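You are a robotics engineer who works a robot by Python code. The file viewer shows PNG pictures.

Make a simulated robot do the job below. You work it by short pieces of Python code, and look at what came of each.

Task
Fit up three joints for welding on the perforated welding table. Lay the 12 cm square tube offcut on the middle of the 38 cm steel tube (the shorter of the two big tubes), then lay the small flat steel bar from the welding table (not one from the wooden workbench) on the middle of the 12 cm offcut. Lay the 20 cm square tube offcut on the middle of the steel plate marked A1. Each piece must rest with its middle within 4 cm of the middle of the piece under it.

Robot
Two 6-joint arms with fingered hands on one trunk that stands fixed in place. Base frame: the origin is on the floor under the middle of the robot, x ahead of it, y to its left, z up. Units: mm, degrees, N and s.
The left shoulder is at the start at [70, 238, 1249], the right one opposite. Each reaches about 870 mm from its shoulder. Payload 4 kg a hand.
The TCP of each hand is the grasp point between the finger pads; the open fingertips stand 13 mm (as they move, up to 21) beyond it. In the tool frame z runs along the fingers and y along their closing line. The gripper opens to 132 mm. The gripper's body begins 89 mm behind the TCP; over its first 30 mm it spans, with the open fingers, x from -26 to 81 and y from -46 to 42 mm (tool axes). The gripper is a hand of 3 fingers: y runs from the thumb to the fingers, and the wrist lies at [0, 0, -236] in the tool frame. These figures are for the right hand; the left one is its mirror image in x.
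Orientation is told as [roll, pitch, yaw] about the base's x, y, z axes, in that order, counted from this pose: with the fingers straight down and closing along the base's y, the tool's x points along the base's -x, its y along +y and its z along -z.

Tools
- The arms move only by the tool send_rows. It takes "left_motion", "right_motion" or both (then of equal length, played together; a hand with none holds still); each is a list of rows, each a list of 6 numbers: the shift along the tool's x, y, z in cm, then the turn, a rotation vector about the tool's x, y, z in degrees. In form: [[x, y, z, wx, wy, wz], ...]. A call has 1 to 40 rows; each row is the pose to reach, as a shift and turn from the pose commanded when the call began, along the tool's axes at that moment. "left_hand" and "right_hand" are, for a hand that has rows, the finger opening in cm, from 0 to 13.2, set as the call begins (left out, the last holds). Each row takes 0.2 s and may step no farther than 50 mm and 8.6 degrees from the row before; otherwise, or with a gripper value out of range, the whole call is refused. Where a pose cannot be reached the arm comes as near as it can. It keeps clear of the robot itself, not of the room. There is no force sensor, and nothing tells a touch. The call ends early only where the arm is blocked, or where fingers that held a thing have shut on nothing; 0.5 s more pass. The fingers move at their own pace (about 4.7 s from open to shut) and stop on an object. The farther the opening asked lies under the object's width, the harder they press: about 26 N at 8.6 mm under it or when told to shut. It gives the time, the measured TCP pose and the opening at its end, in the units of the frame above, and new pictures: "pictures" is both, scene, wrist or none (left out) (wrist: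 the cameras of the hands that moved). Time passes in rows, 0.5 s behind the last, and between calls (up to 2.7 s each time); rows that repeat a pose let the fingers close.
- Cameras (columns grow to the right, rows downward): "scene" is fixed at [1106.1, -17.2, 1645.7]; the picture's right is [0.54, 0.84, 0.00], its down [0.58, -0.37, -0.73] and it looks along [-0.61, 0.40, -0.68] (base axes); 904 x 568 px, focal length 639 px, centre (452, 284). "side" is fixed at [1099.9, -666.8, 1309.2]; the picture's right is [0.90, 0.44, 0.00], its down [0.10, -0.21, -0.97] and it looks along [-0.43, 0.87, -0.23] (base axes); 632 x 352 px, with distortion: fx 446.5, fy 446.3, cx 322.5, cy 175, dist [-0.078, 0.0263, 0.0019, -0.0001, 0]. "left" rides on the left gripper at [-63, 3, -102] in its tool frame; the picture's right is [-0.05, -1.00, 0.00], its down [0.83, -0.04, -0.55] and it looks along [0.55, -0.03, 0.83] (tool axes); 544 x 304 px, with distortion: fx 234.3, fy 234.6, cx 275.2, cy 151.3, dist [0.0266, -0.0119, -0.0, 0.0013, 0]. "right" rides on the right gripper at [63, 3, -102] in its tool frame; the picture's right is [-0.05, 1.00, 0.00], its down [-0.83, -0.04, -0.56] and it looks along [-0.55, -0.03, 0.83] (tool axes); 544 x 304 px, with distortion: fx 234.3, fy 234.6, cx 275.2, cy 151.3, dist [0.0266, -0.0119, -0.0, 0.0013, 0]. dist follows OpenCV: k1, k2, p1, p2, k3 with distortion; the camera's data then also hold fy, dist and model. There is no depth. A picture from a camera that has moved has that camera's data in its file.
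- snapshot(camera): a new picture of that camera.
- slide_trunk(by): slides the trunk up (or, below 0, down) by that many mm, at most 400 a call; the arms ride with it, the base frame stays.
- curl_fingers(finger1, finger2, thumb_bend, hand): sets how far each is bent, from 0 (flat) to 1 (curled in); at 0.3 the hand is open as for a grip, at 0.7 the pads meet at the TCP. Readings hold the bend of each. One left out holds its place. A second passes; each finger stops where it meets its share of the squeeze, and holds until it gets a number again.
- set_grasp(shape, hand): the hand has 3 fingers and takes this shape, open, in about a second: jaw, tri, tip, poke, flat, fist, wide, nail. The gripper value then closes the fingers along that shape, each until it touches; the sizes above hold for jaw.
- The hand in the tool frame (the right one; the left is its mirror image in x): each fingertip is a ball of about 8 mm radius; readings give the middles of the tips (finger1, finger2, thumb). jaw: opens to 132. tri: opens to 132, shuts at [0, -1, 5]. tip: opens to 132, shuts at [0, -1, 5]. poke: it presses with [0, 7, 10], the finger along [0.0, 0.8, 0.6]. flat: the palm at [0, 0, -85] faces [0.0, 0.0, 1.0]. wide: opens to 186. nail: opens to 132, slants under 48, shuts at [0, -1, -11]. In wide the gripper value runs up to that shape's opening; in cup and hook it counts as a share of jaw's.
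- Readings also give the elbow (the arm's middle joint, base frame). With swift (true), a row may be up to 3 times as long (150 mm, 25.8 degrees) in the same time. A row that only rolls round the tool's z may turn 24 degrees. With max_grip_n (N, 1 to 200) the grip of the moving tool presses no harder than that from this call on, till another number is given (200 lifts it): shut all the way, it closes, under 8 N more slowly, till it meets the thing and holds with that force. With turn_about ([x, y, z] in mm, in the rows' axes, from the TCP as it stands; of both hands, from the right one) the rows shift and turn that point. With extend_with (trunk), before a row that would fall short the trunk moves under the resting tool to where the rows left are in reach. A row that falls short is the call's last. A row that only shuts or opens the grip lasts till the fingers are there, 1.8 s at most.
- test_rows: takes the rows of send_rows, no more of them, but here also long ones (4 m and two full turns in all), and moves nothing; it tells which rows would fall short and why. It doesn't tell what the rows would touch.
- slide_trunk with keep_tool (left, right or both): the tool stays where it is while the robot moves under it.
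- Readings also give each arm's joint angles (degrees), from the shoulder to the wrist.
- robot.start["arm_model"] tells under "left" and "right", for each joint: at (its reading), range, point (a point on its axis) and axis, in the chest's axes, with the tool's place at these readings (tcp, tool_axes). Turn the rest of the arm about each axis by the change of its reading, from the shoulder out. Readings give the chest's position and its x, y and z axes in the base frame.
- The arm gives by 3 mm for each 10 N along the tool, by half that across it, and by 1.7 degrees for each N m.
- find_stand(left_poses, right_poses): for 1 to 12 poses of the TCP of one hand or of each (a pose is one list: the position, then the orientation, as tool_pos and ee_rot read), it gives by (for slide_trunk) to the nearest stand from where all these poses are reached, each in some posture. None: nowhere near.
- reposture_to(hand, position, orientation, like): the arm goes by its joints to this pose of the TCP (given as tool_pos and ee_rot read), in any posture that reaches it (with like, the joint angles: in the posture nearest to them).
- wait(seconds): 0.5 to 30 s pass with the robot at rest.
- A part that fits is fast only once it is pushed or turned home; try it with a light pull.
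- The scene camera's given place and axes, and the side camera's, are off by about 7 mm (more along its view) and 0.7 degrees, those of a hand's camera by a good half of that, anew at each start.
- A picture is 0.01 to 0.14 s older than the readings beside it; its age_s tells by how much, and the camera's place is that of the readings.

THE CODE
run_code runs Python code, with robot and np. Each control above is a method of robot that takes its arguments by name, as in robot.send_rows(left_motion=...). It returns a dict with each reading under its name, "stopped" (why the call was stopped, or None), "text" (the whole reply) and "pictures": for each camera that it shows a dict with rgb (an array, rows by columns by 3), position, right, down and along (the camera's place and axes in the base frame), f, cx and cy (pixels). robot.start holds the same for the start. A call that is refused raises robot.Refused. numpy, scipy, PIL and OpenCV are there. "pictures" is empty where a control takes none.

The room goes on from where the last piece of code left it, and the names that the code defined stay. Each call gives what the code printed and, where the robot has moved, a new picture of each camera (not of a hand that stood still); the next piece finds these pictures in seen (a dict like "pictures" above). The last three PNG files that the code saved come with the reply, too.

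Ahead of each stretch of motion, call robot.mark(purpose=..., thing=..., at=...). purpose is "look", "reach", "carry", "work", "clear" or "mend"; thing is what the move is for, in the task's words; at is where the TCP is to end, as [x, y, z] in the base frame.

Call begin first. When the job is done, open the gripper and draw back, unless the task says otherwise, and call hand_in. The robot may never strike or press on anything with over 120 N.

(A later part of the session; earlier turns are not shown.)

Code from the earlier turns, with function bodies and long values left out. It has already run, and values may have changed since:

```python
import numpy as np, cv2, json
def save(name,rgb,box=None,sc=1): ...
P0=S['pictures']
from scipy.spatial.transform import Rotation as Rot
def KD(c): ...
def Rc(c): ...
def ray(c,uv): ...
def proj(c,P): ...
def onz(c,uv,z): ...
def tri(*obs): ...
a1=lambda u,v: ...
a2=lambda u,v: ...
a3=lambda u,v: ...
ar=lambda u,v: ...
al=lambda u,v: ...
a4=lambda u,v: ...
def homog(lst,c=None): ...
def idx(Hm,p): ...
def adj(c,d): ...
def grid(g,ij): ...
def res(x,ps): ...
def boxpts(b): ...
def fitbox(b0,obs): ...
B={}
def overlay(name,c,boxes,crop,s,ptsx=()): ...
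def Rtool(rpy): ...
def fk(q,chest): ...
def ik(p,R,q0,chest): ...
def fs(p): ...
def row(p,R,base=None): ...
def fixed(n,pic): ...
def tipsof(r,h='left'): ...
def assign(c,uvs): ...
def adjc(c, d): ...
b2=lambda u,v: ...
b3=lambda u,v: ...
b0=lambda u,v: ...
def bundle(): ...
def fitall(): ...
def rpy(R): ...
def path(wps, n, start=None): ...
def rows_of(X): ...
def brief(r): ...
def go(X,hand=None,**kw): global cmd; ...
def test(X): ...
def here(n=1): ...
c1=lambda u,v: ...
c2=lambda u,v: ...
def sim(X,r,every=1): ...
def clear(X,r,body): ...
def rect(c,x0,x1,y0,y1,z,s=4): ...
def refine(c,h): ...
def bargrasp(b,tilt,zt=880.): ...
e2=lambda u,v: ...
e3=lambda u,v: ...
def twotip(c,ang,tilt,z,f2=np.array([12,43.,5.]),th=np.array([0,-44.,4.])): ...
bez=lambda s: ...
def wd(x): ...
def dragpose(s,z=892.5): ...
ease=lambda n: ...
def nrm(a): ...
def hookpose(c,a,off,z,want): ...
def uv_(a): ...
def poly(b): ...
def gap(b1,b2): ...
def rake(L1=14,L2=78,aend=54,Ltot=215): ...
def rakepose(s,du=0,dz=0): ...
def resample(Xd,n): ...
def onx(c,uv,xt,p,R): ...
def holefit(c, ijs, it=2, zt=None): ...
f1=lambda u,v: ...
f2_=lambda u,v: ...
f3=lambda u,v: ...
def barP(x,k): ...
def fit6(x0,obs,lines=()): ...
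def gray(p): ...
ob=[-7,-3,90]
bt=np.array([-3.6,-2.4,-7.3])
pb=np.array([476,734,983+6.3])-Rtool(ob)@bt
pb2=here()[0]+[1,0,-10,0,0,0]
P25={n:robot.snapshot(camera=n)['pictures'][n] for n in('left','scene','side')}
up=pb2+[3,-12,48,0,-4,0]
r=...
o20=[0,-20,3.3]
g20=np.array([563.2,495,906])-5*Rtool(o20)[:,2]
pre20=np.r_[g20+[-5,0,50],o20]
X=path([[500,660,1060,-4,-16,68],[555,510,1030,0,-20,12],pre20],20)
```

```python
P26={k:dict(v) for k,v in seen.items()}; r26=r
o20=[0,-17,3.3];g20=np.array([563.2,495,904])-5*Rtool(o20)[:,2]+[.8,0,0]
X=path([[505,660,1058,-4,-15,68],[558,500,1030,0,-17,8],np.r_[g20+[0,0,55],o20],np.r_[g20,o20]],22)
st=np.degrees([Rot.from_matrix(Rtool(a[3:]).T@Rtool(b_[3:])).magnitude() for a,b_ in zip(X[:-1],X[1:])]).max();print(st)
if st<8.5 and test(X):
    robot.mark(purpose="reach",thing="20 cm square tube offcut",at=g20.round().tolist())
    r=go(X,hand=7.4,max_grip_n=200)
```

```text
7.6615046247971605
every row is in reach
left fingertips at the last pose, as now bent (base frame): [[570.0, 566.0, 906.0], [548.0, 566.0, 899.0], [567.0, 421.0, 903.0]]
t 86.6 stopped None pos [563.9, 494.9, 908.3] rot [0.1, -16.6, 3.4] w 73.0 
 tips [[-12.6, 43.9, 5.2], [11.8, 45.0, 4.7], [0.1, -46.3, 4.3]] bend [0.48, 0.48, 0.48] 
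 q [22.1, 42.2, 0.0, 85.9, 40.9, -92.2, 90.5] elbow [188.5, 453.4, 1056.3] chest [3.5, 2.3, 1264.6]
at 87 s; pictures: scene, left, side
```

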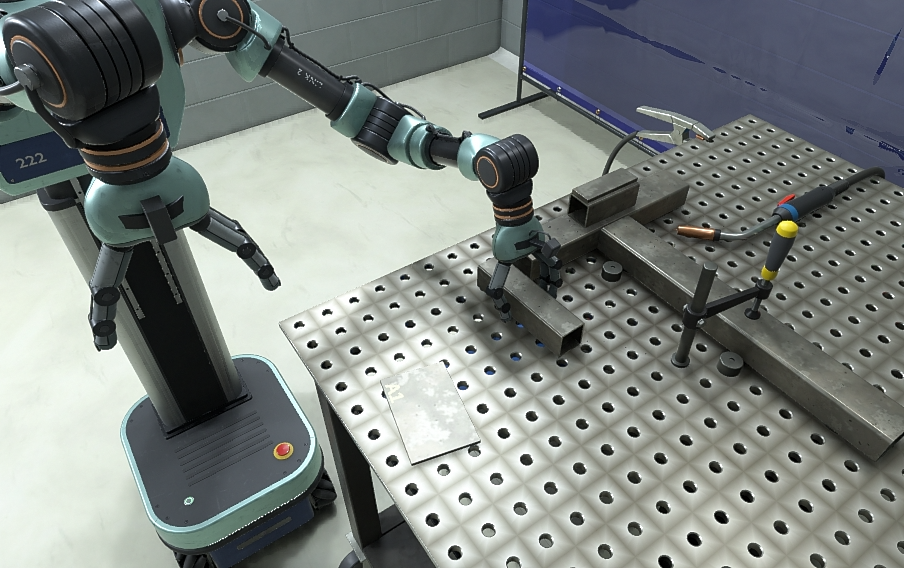

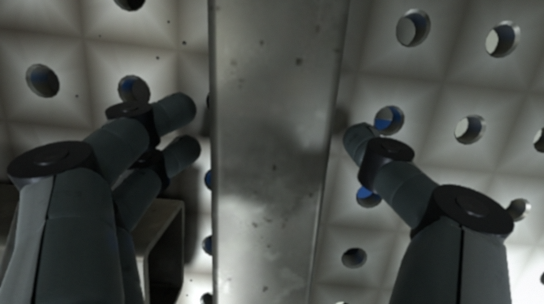

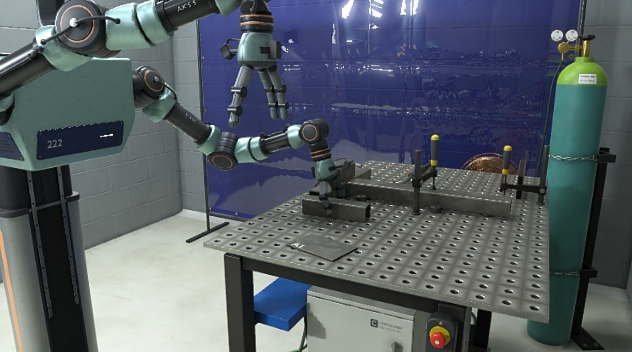

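```python
r=go(here(1),hand=0,max_grip_n=7,pictures='wrist');r27=r;P27=r['pictures']
if 42<r['left_gripper_width']<51:
    Rg=Rtool(o20);ct=Rg.T@(np.array([563.2+.8,495,880])-g20)
    op=[0,-17,-13.3];p20=np.array([634.6+.8,258.1,885])-Rtool(op)@ct;print(p20)
    robot.mark(purpose="carry",thing="20 cm square tube offcut",at=p20.round().tolist())
    X=np.r_[here(2),path([np.r_[g20+[0,0,28],o20],np.r_[g20+[6,-14,40],0,-17,2.3]],7)]
    r=go(X,hand=0,max_grip_n=25,pictures='wrist');r28=r
    save('s1.png',np.hstack([P27['left']['rgb'][:,150:400],r['pictures']['left']['rgb'][:,150:400]]),None,3)
    save('s2.png',robot.snapshot(camera='side')['pictures']['side']['rgb'],(285,160,395,235),10)
    X=path([[612,380,958,0,-17,-5],np.r_[p20+[0,0,42],op],np.r_[p20+[0,0,-1.5],op]],18);sim(X,r,3);test(X)
```

```text
t 88.3 stopped None pos [563.9, 494.9, 907.9] rot [0.1, -16.6, 3.4] w 46.7 
 tips [[-11.8, 30.9, 5.0], [11.7, 31.6, 5.6], [0.0, -31.9, 4.0]] bend [0.56, 0.56, 0.56] 
 q [22.1, 42.2, 0.0, 85.9, 40.9, -92.2, 90.5] elbow [188.5, 453.4, 1056.3] chest [3.6, 2.4, 1264.6]
[634.  258.4 913.8]
t 91.3 stopped None pos [568.3, 479.2, 948.4] rot [-0.1, -17.0, 2.5] w 44.7 
 tips [[-11.8, 30.9, 5.0], [12.8, 31.3, 4.7], [-0.2, -29.1, 4.1]] bend [0.56, 0.56, 0.57] 
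 q [25.5, 42.3, 0.0, 89.7, 41.4, -98.1, 92.1] elbow [197.1, 453.9, 1062.2] chest [6.0, 3.6, 1264.4]
[569. 479. 949.   0. -17.   2.] [ 25.  42.  89.  42. -98.  92.] 0.0 elb [ 205.  455. 1061.] wr [ 500.  477. 1175.] post 244.0
[580. 453. 951.   0. -17.   0.] [  28.   38.   90.   37. -101.   90.] 0.0 elb [ 221.  435. 1051.] wr [ 511.  453. 1177.] post 251.0
[600. 403. 955.   0. -17.  -3.] [  31.   29.   90.   30. -105.   87.] 0.0 elb [ 248.  393. 1038.] wr [ 531.  407. 1181.] post 273.0
[619. 339. 957.   0. -17.  -8.] [  34.   18.   90.   20. -107.   83.] 0.0 elb [ 274.  339. 1029.] wr [ 550.  349. 1183.] post 315.0
[630. 281. 950.   0. -17. -12.] [  36.    9.   89.   13. -108.   80.] 0.0 elb [ 285.  289. 1023.] wr [ 562.  295. 1176.] post 362.0
[634. 259. 920.   0. -17. -13.] [  34.    5.   86.    9. -103.   78.] 0.0 elb [ 279.  270. 1014.] wr [ 567.  275. 1146.] post 381.0
[634. 258. 912.   0. -17. -13.] [  33.    5.   86.    9. -102.   78.] 0.0 elb [ 276.  270. 1012.] wr [ 567.  274. 1138.] post 382.0
every row is in reach
left fingertips at the last pose, as now bent (base frame): [[653.0, 285.0, 910.0], [630.0, 290.0, 903.0], [627.0, 228.0, 908.0]]
at 91 s; pictures: scene, left, side, s1.png, s2.png
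```

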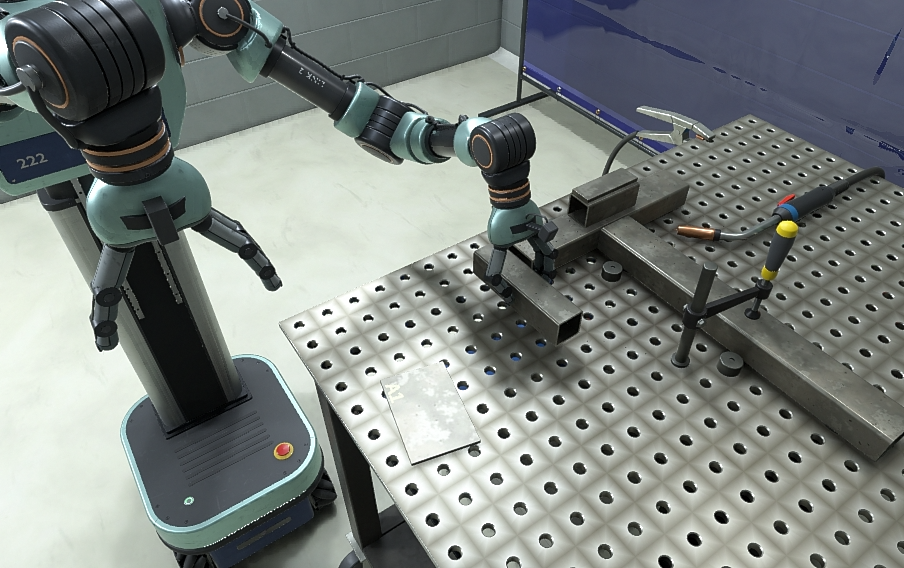

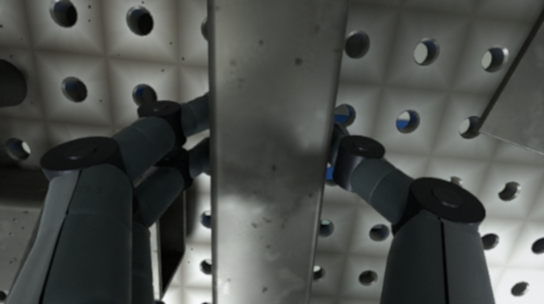

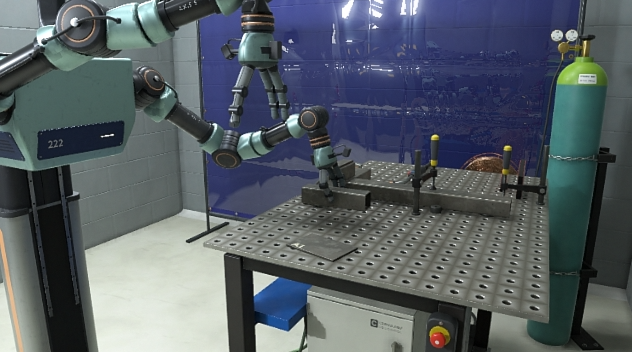

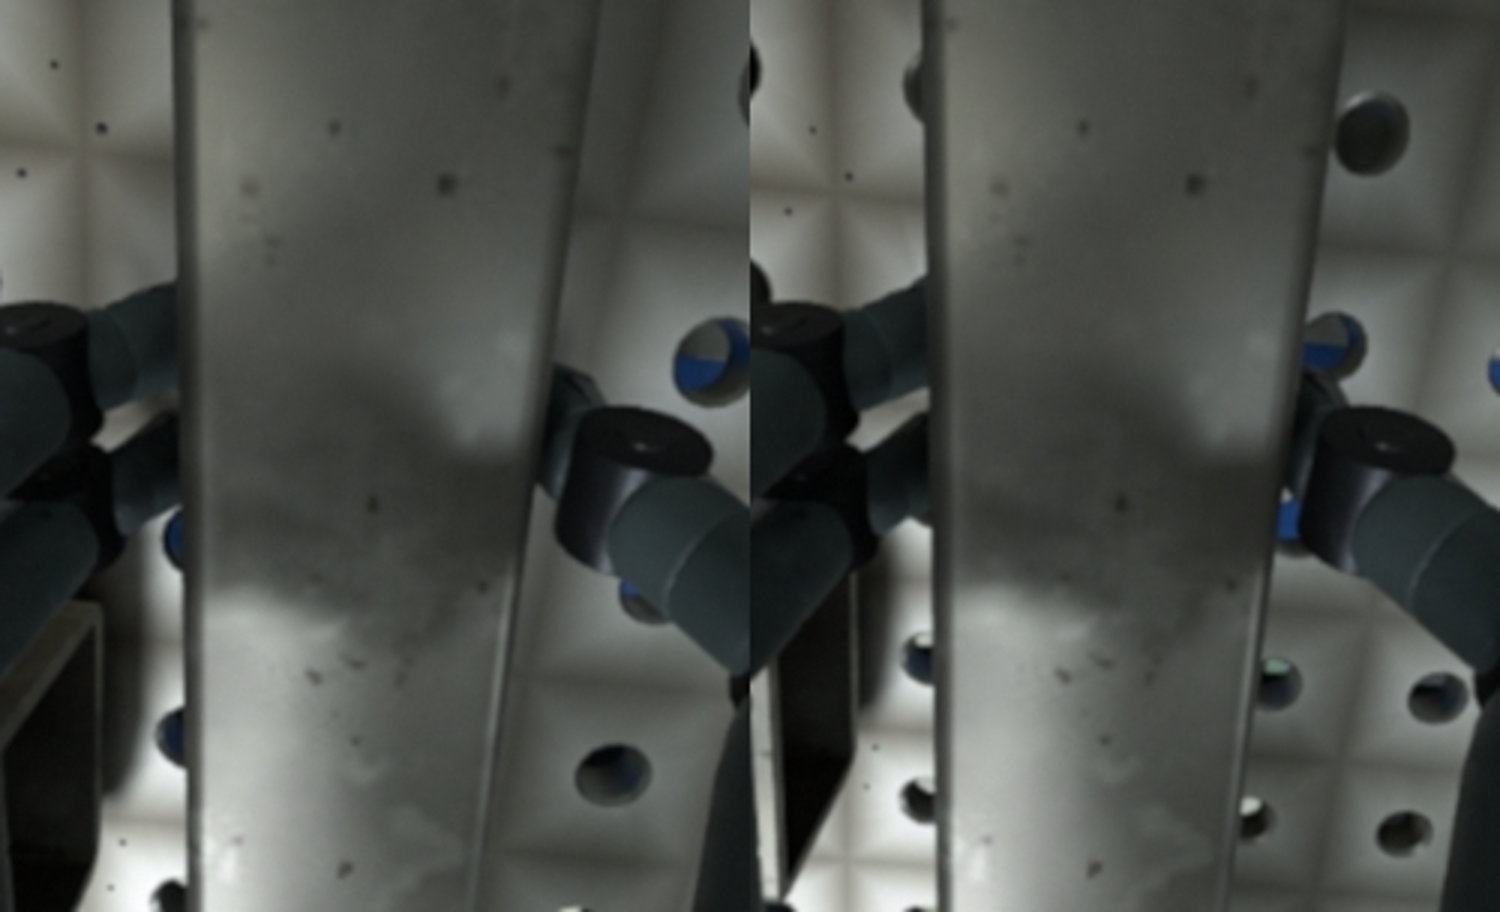

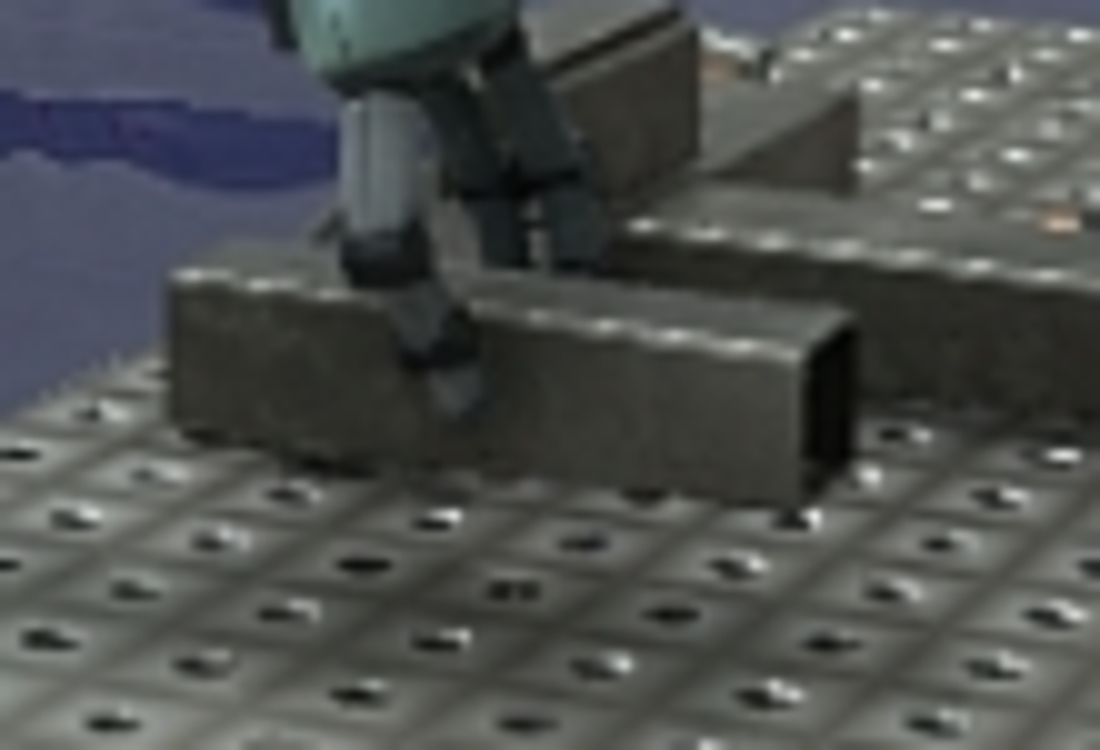

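```python
X=path([[612,380,958,0,-17,-5],np.r_[p20+[0,0,45],op],np.r_[p20+[0,0,15],op],np.r_[p20+[0,0,-1.5],op]],20)
r=go(X);r29=r;print(X[-1])
save('s2.png',robot.snapshot(camera='side')['pictures']['side']['rgb'],(270,195,380,270),10)
```

```text
t 95.7 stopped None pos [632.7, 258.1, 914.9] rot [-0.1, -16.8, -13.3] w 44.7 
 tips [[-11.8, 30.9, 5.0], [12.8, 31.3, 4.7], [-0.2, -29.1, 4.1]] bend [0.56, 0.56, 0.57] 
 q [33.8, 5.5, 0.0, 85.1, 9.3, -102.4, 77.7] elbow [271.8, 269.2, 1017.5] chest [4.8, 1.7, 1263.5]
[634.  258.4 912.3   0.  -17.  -13.3]
at 96 s; pictures: scene, left, side, s2.png
```

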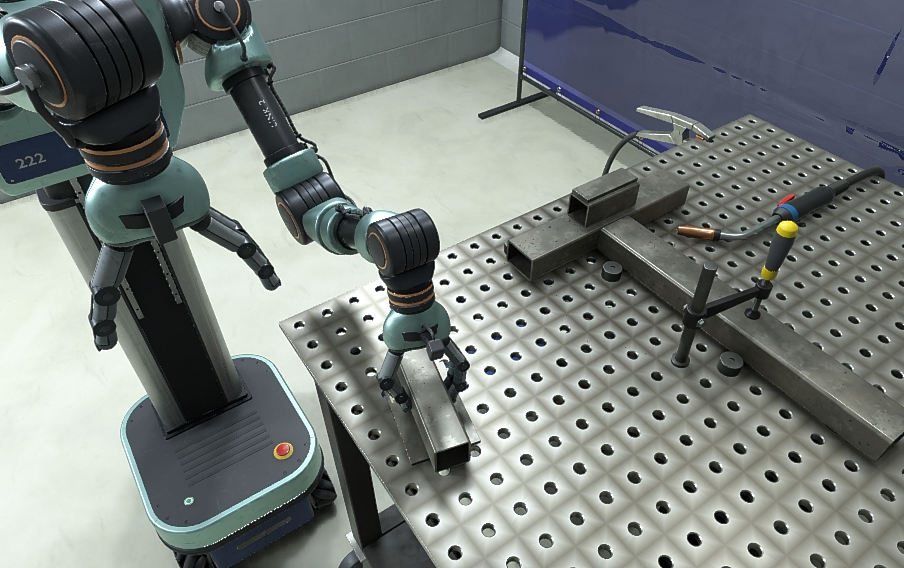

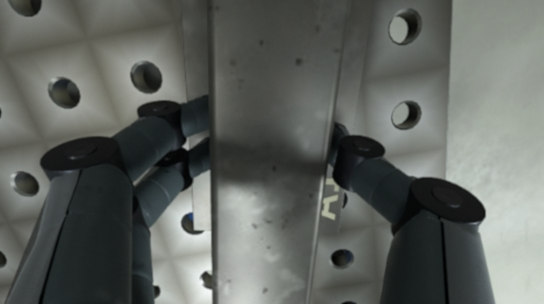

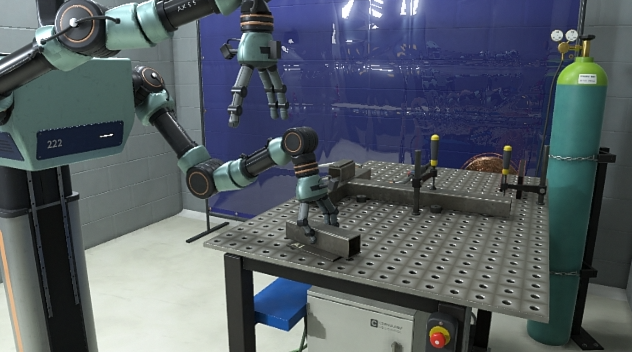

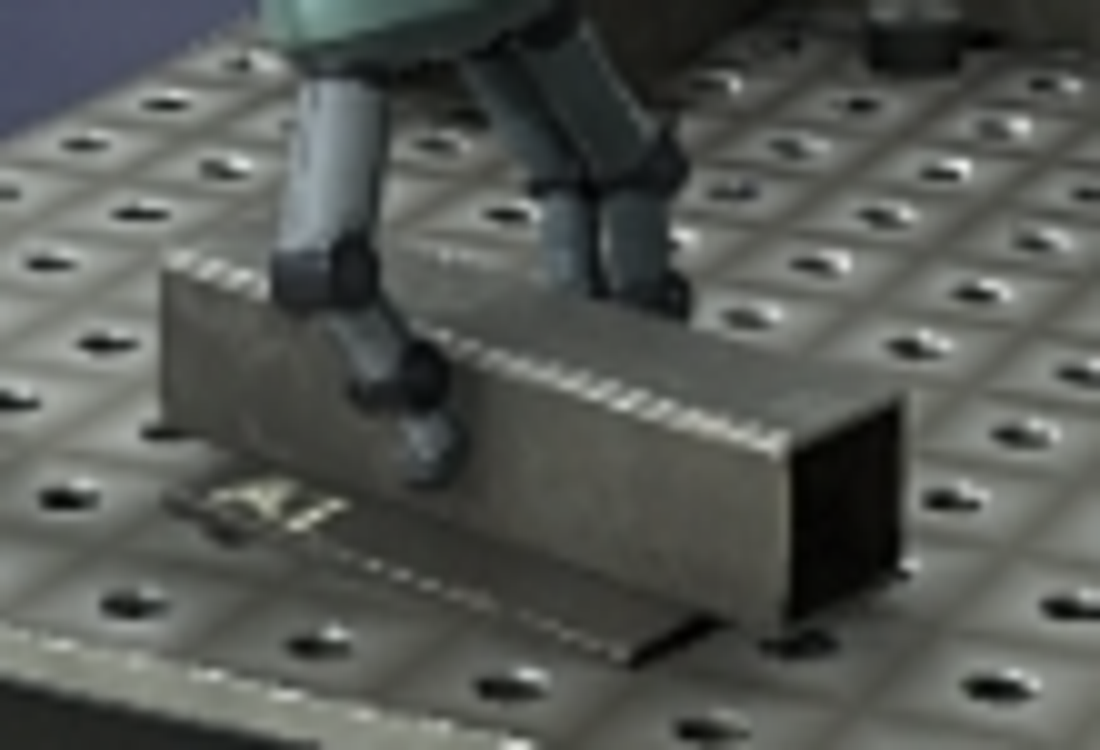

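```python
end=[635,275,1060,0,-38,-13.3]
X=path([np.r_[p20+[0,0,75],0,-24,-13.3],end],11)
if test(X):
    robot.mark(purpose="clear",thing="20 cm square tube offcut",at=end[:3])
    r=go(here(1),hand=6.5)
    if r['left_gripper_width']>58: r=go(X,hand=13.2,max_grip_n=200)
PF={n:robot.snapshot(camera=n)['pictures'][n] for n in('left','scene','side')}
want=[B['pl'],[634.6,258.1,-13.3,200,47,47,885.5],B['T'],[479,734,90,120,47,48,936],[479,734,90,120,40,6.3,984]]
overlay('s1.png',fixed('scene',PF['scene']),want,(360,150,720,490),4)
overlay('s2.png',fixed('side',PF['side']),want,(270,145,400,275),9)
dif=np.abs(PF['scene']['rgb'].astype(int)-P0['scene']['rgb']).max(2);save('s3.png',np.clip(dif*4,0,255))
```

```text
every row is in reach
left fingertips at the last pose, as now bent (base frame): [[653.0, 302.0, 1063.0], [635.0, 306.0, 1048.0], [629.0, 245.0, 1056.0]]
t 97.4 stopped None pos [633.6, 258.2, 910.9] rot [-0.1, -16.9, -13.3] w 64.0 
 tips [[-13.1, 40.3, 5.0], [11.7, 39.4, 5.3], [0.1, -40.8, 4.2]] bend [0.5, 0.5, 0.5] 
 q [33.6, 5.6, 0.0, 84.9, 9.4, -101.9, 77.7] elbow [270.9, 270.1, 1017.2] chest [4.9, 1.5, 1263.4]
t 99.9 stopped None pos [633.3, 273.4, 1059.4] rot [0.1, -38.1, -13.2] w 131.7 
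 tips [[-10.5, 73.5, 5.4], [12.3, 73.7, 5.4], [0.4, -76.1, 3.8]] bend [0.3, 0.3, 0.3] 
 q [33.4, 15.4, 0.0, 107.8, 23.9, -102.2, 86.1] elbow [265.5, 322.0, 1023.4] chest [4.8, 1.7, 1263.4]
at 100 s; pictures: scene, left, side, s1.png, s2.png, s3.png
```

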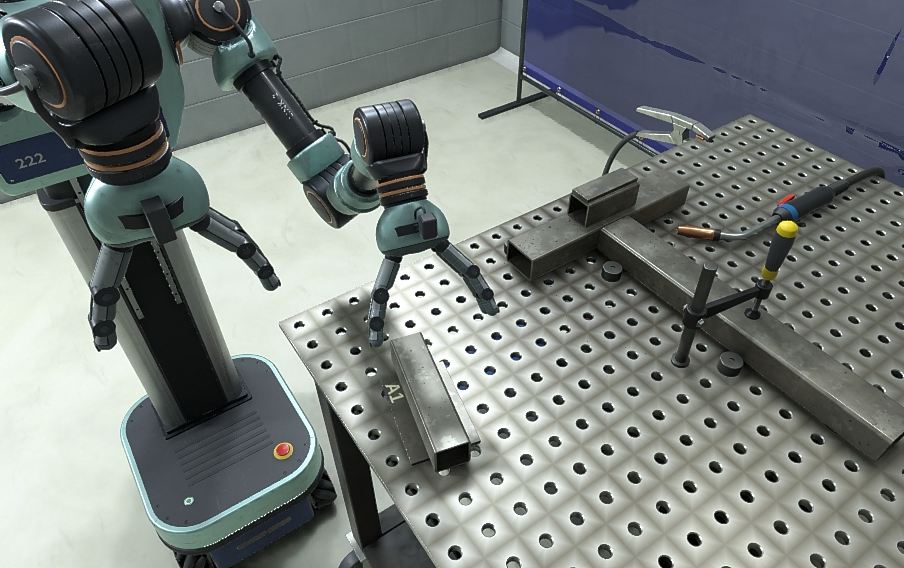

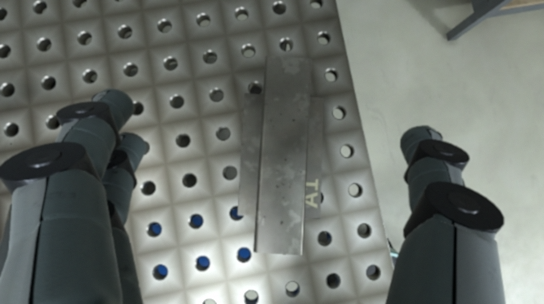

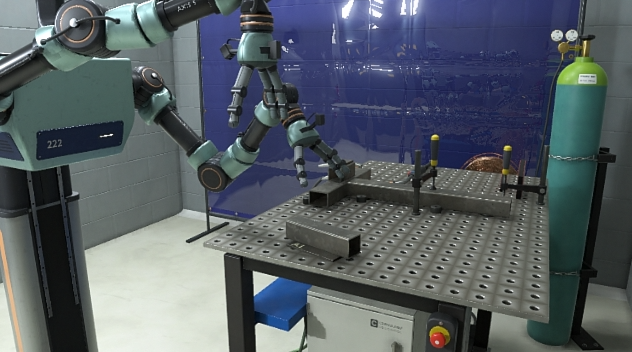

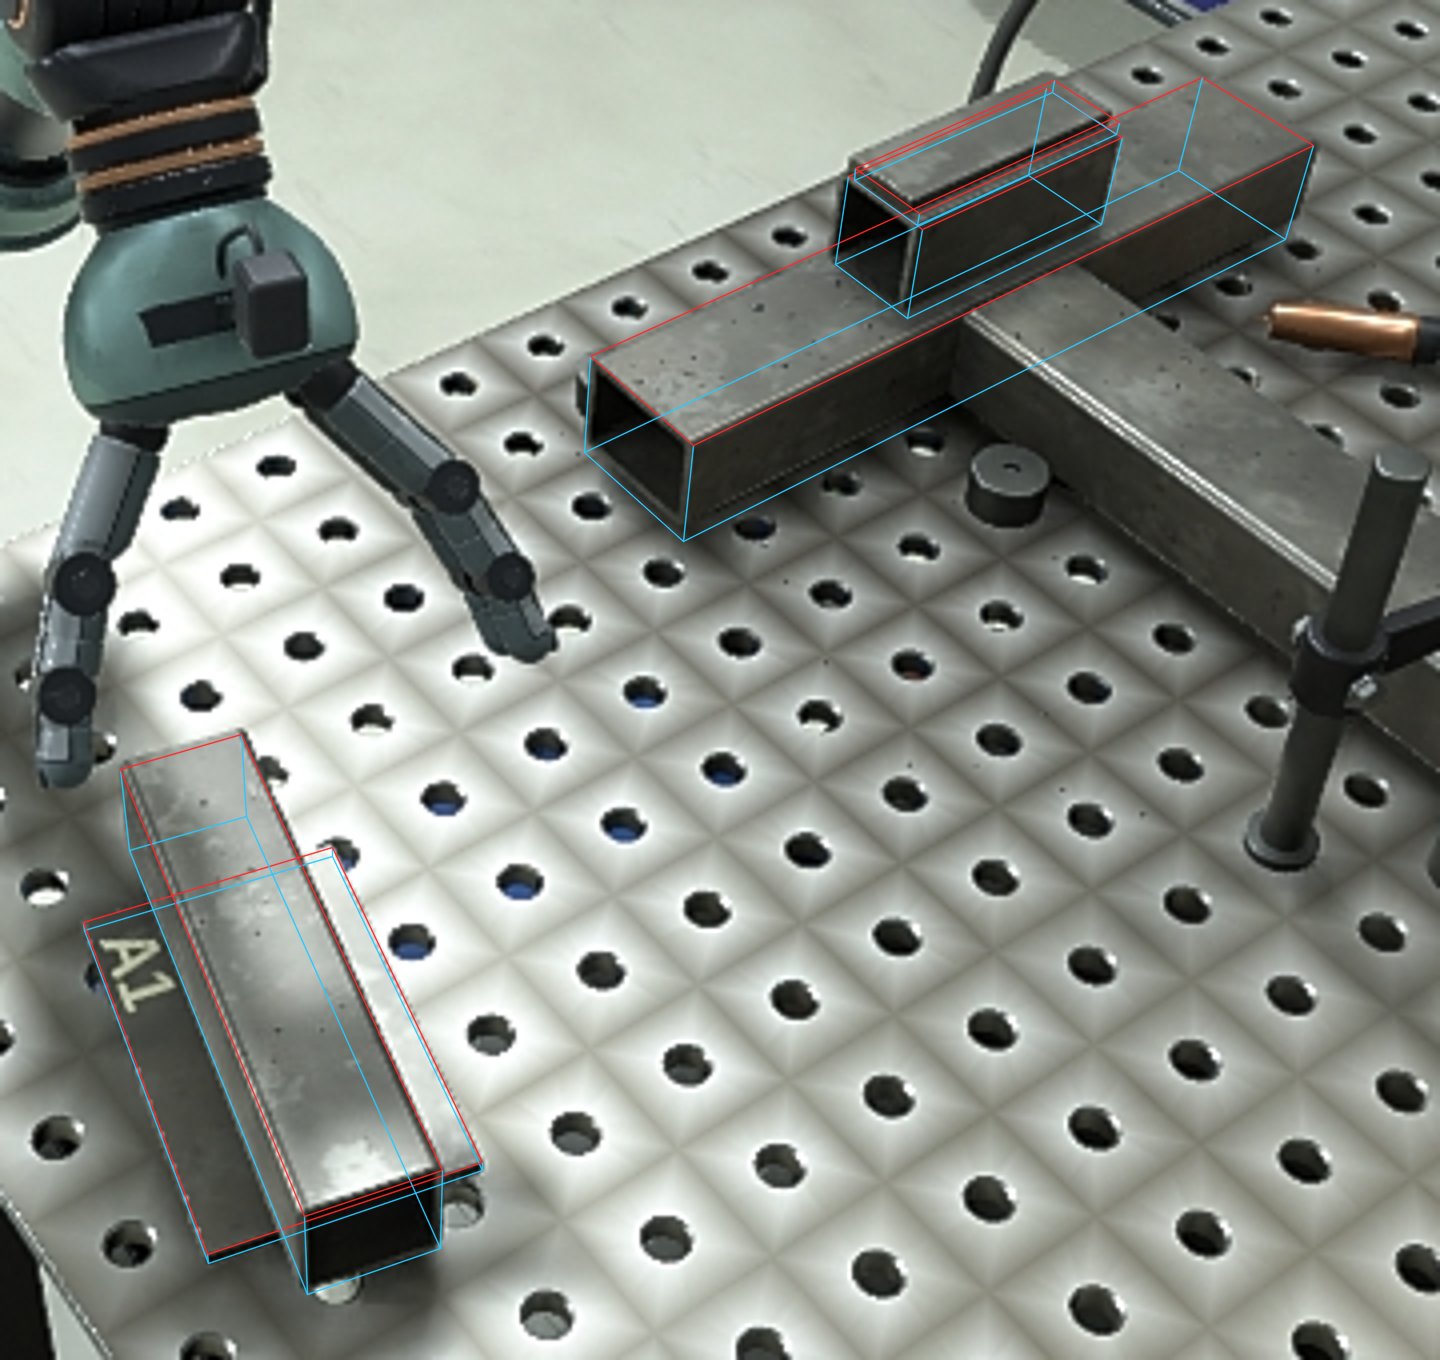

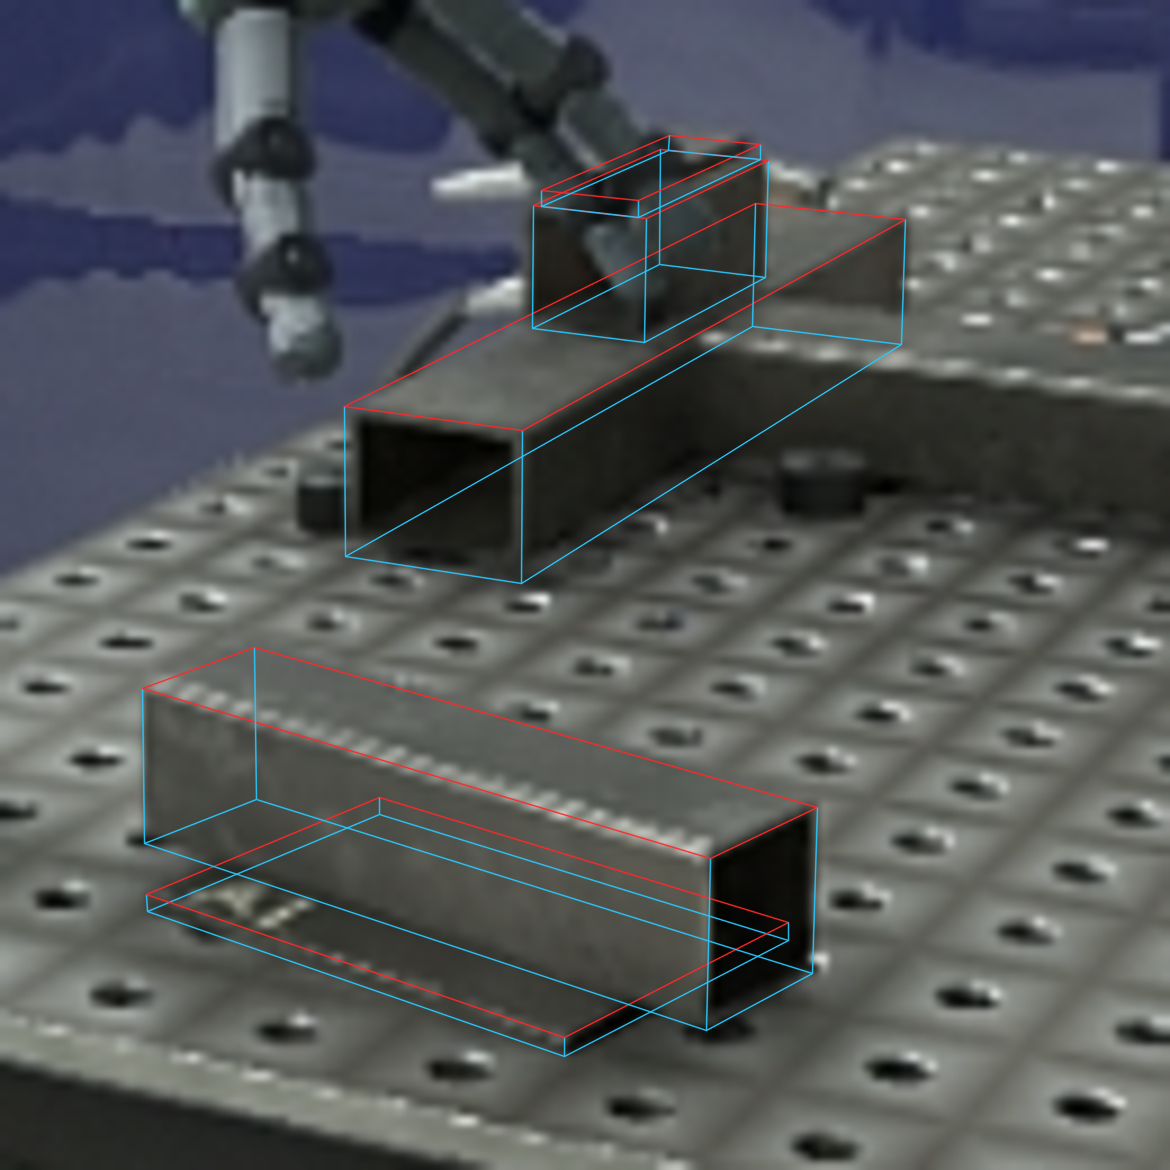

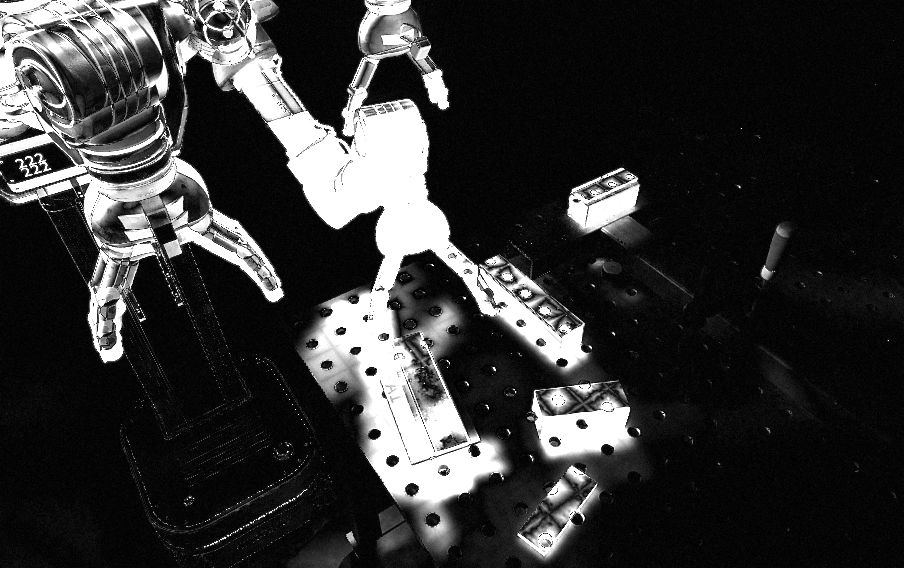

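Request:
hand_in()

```text
Handed in.
```

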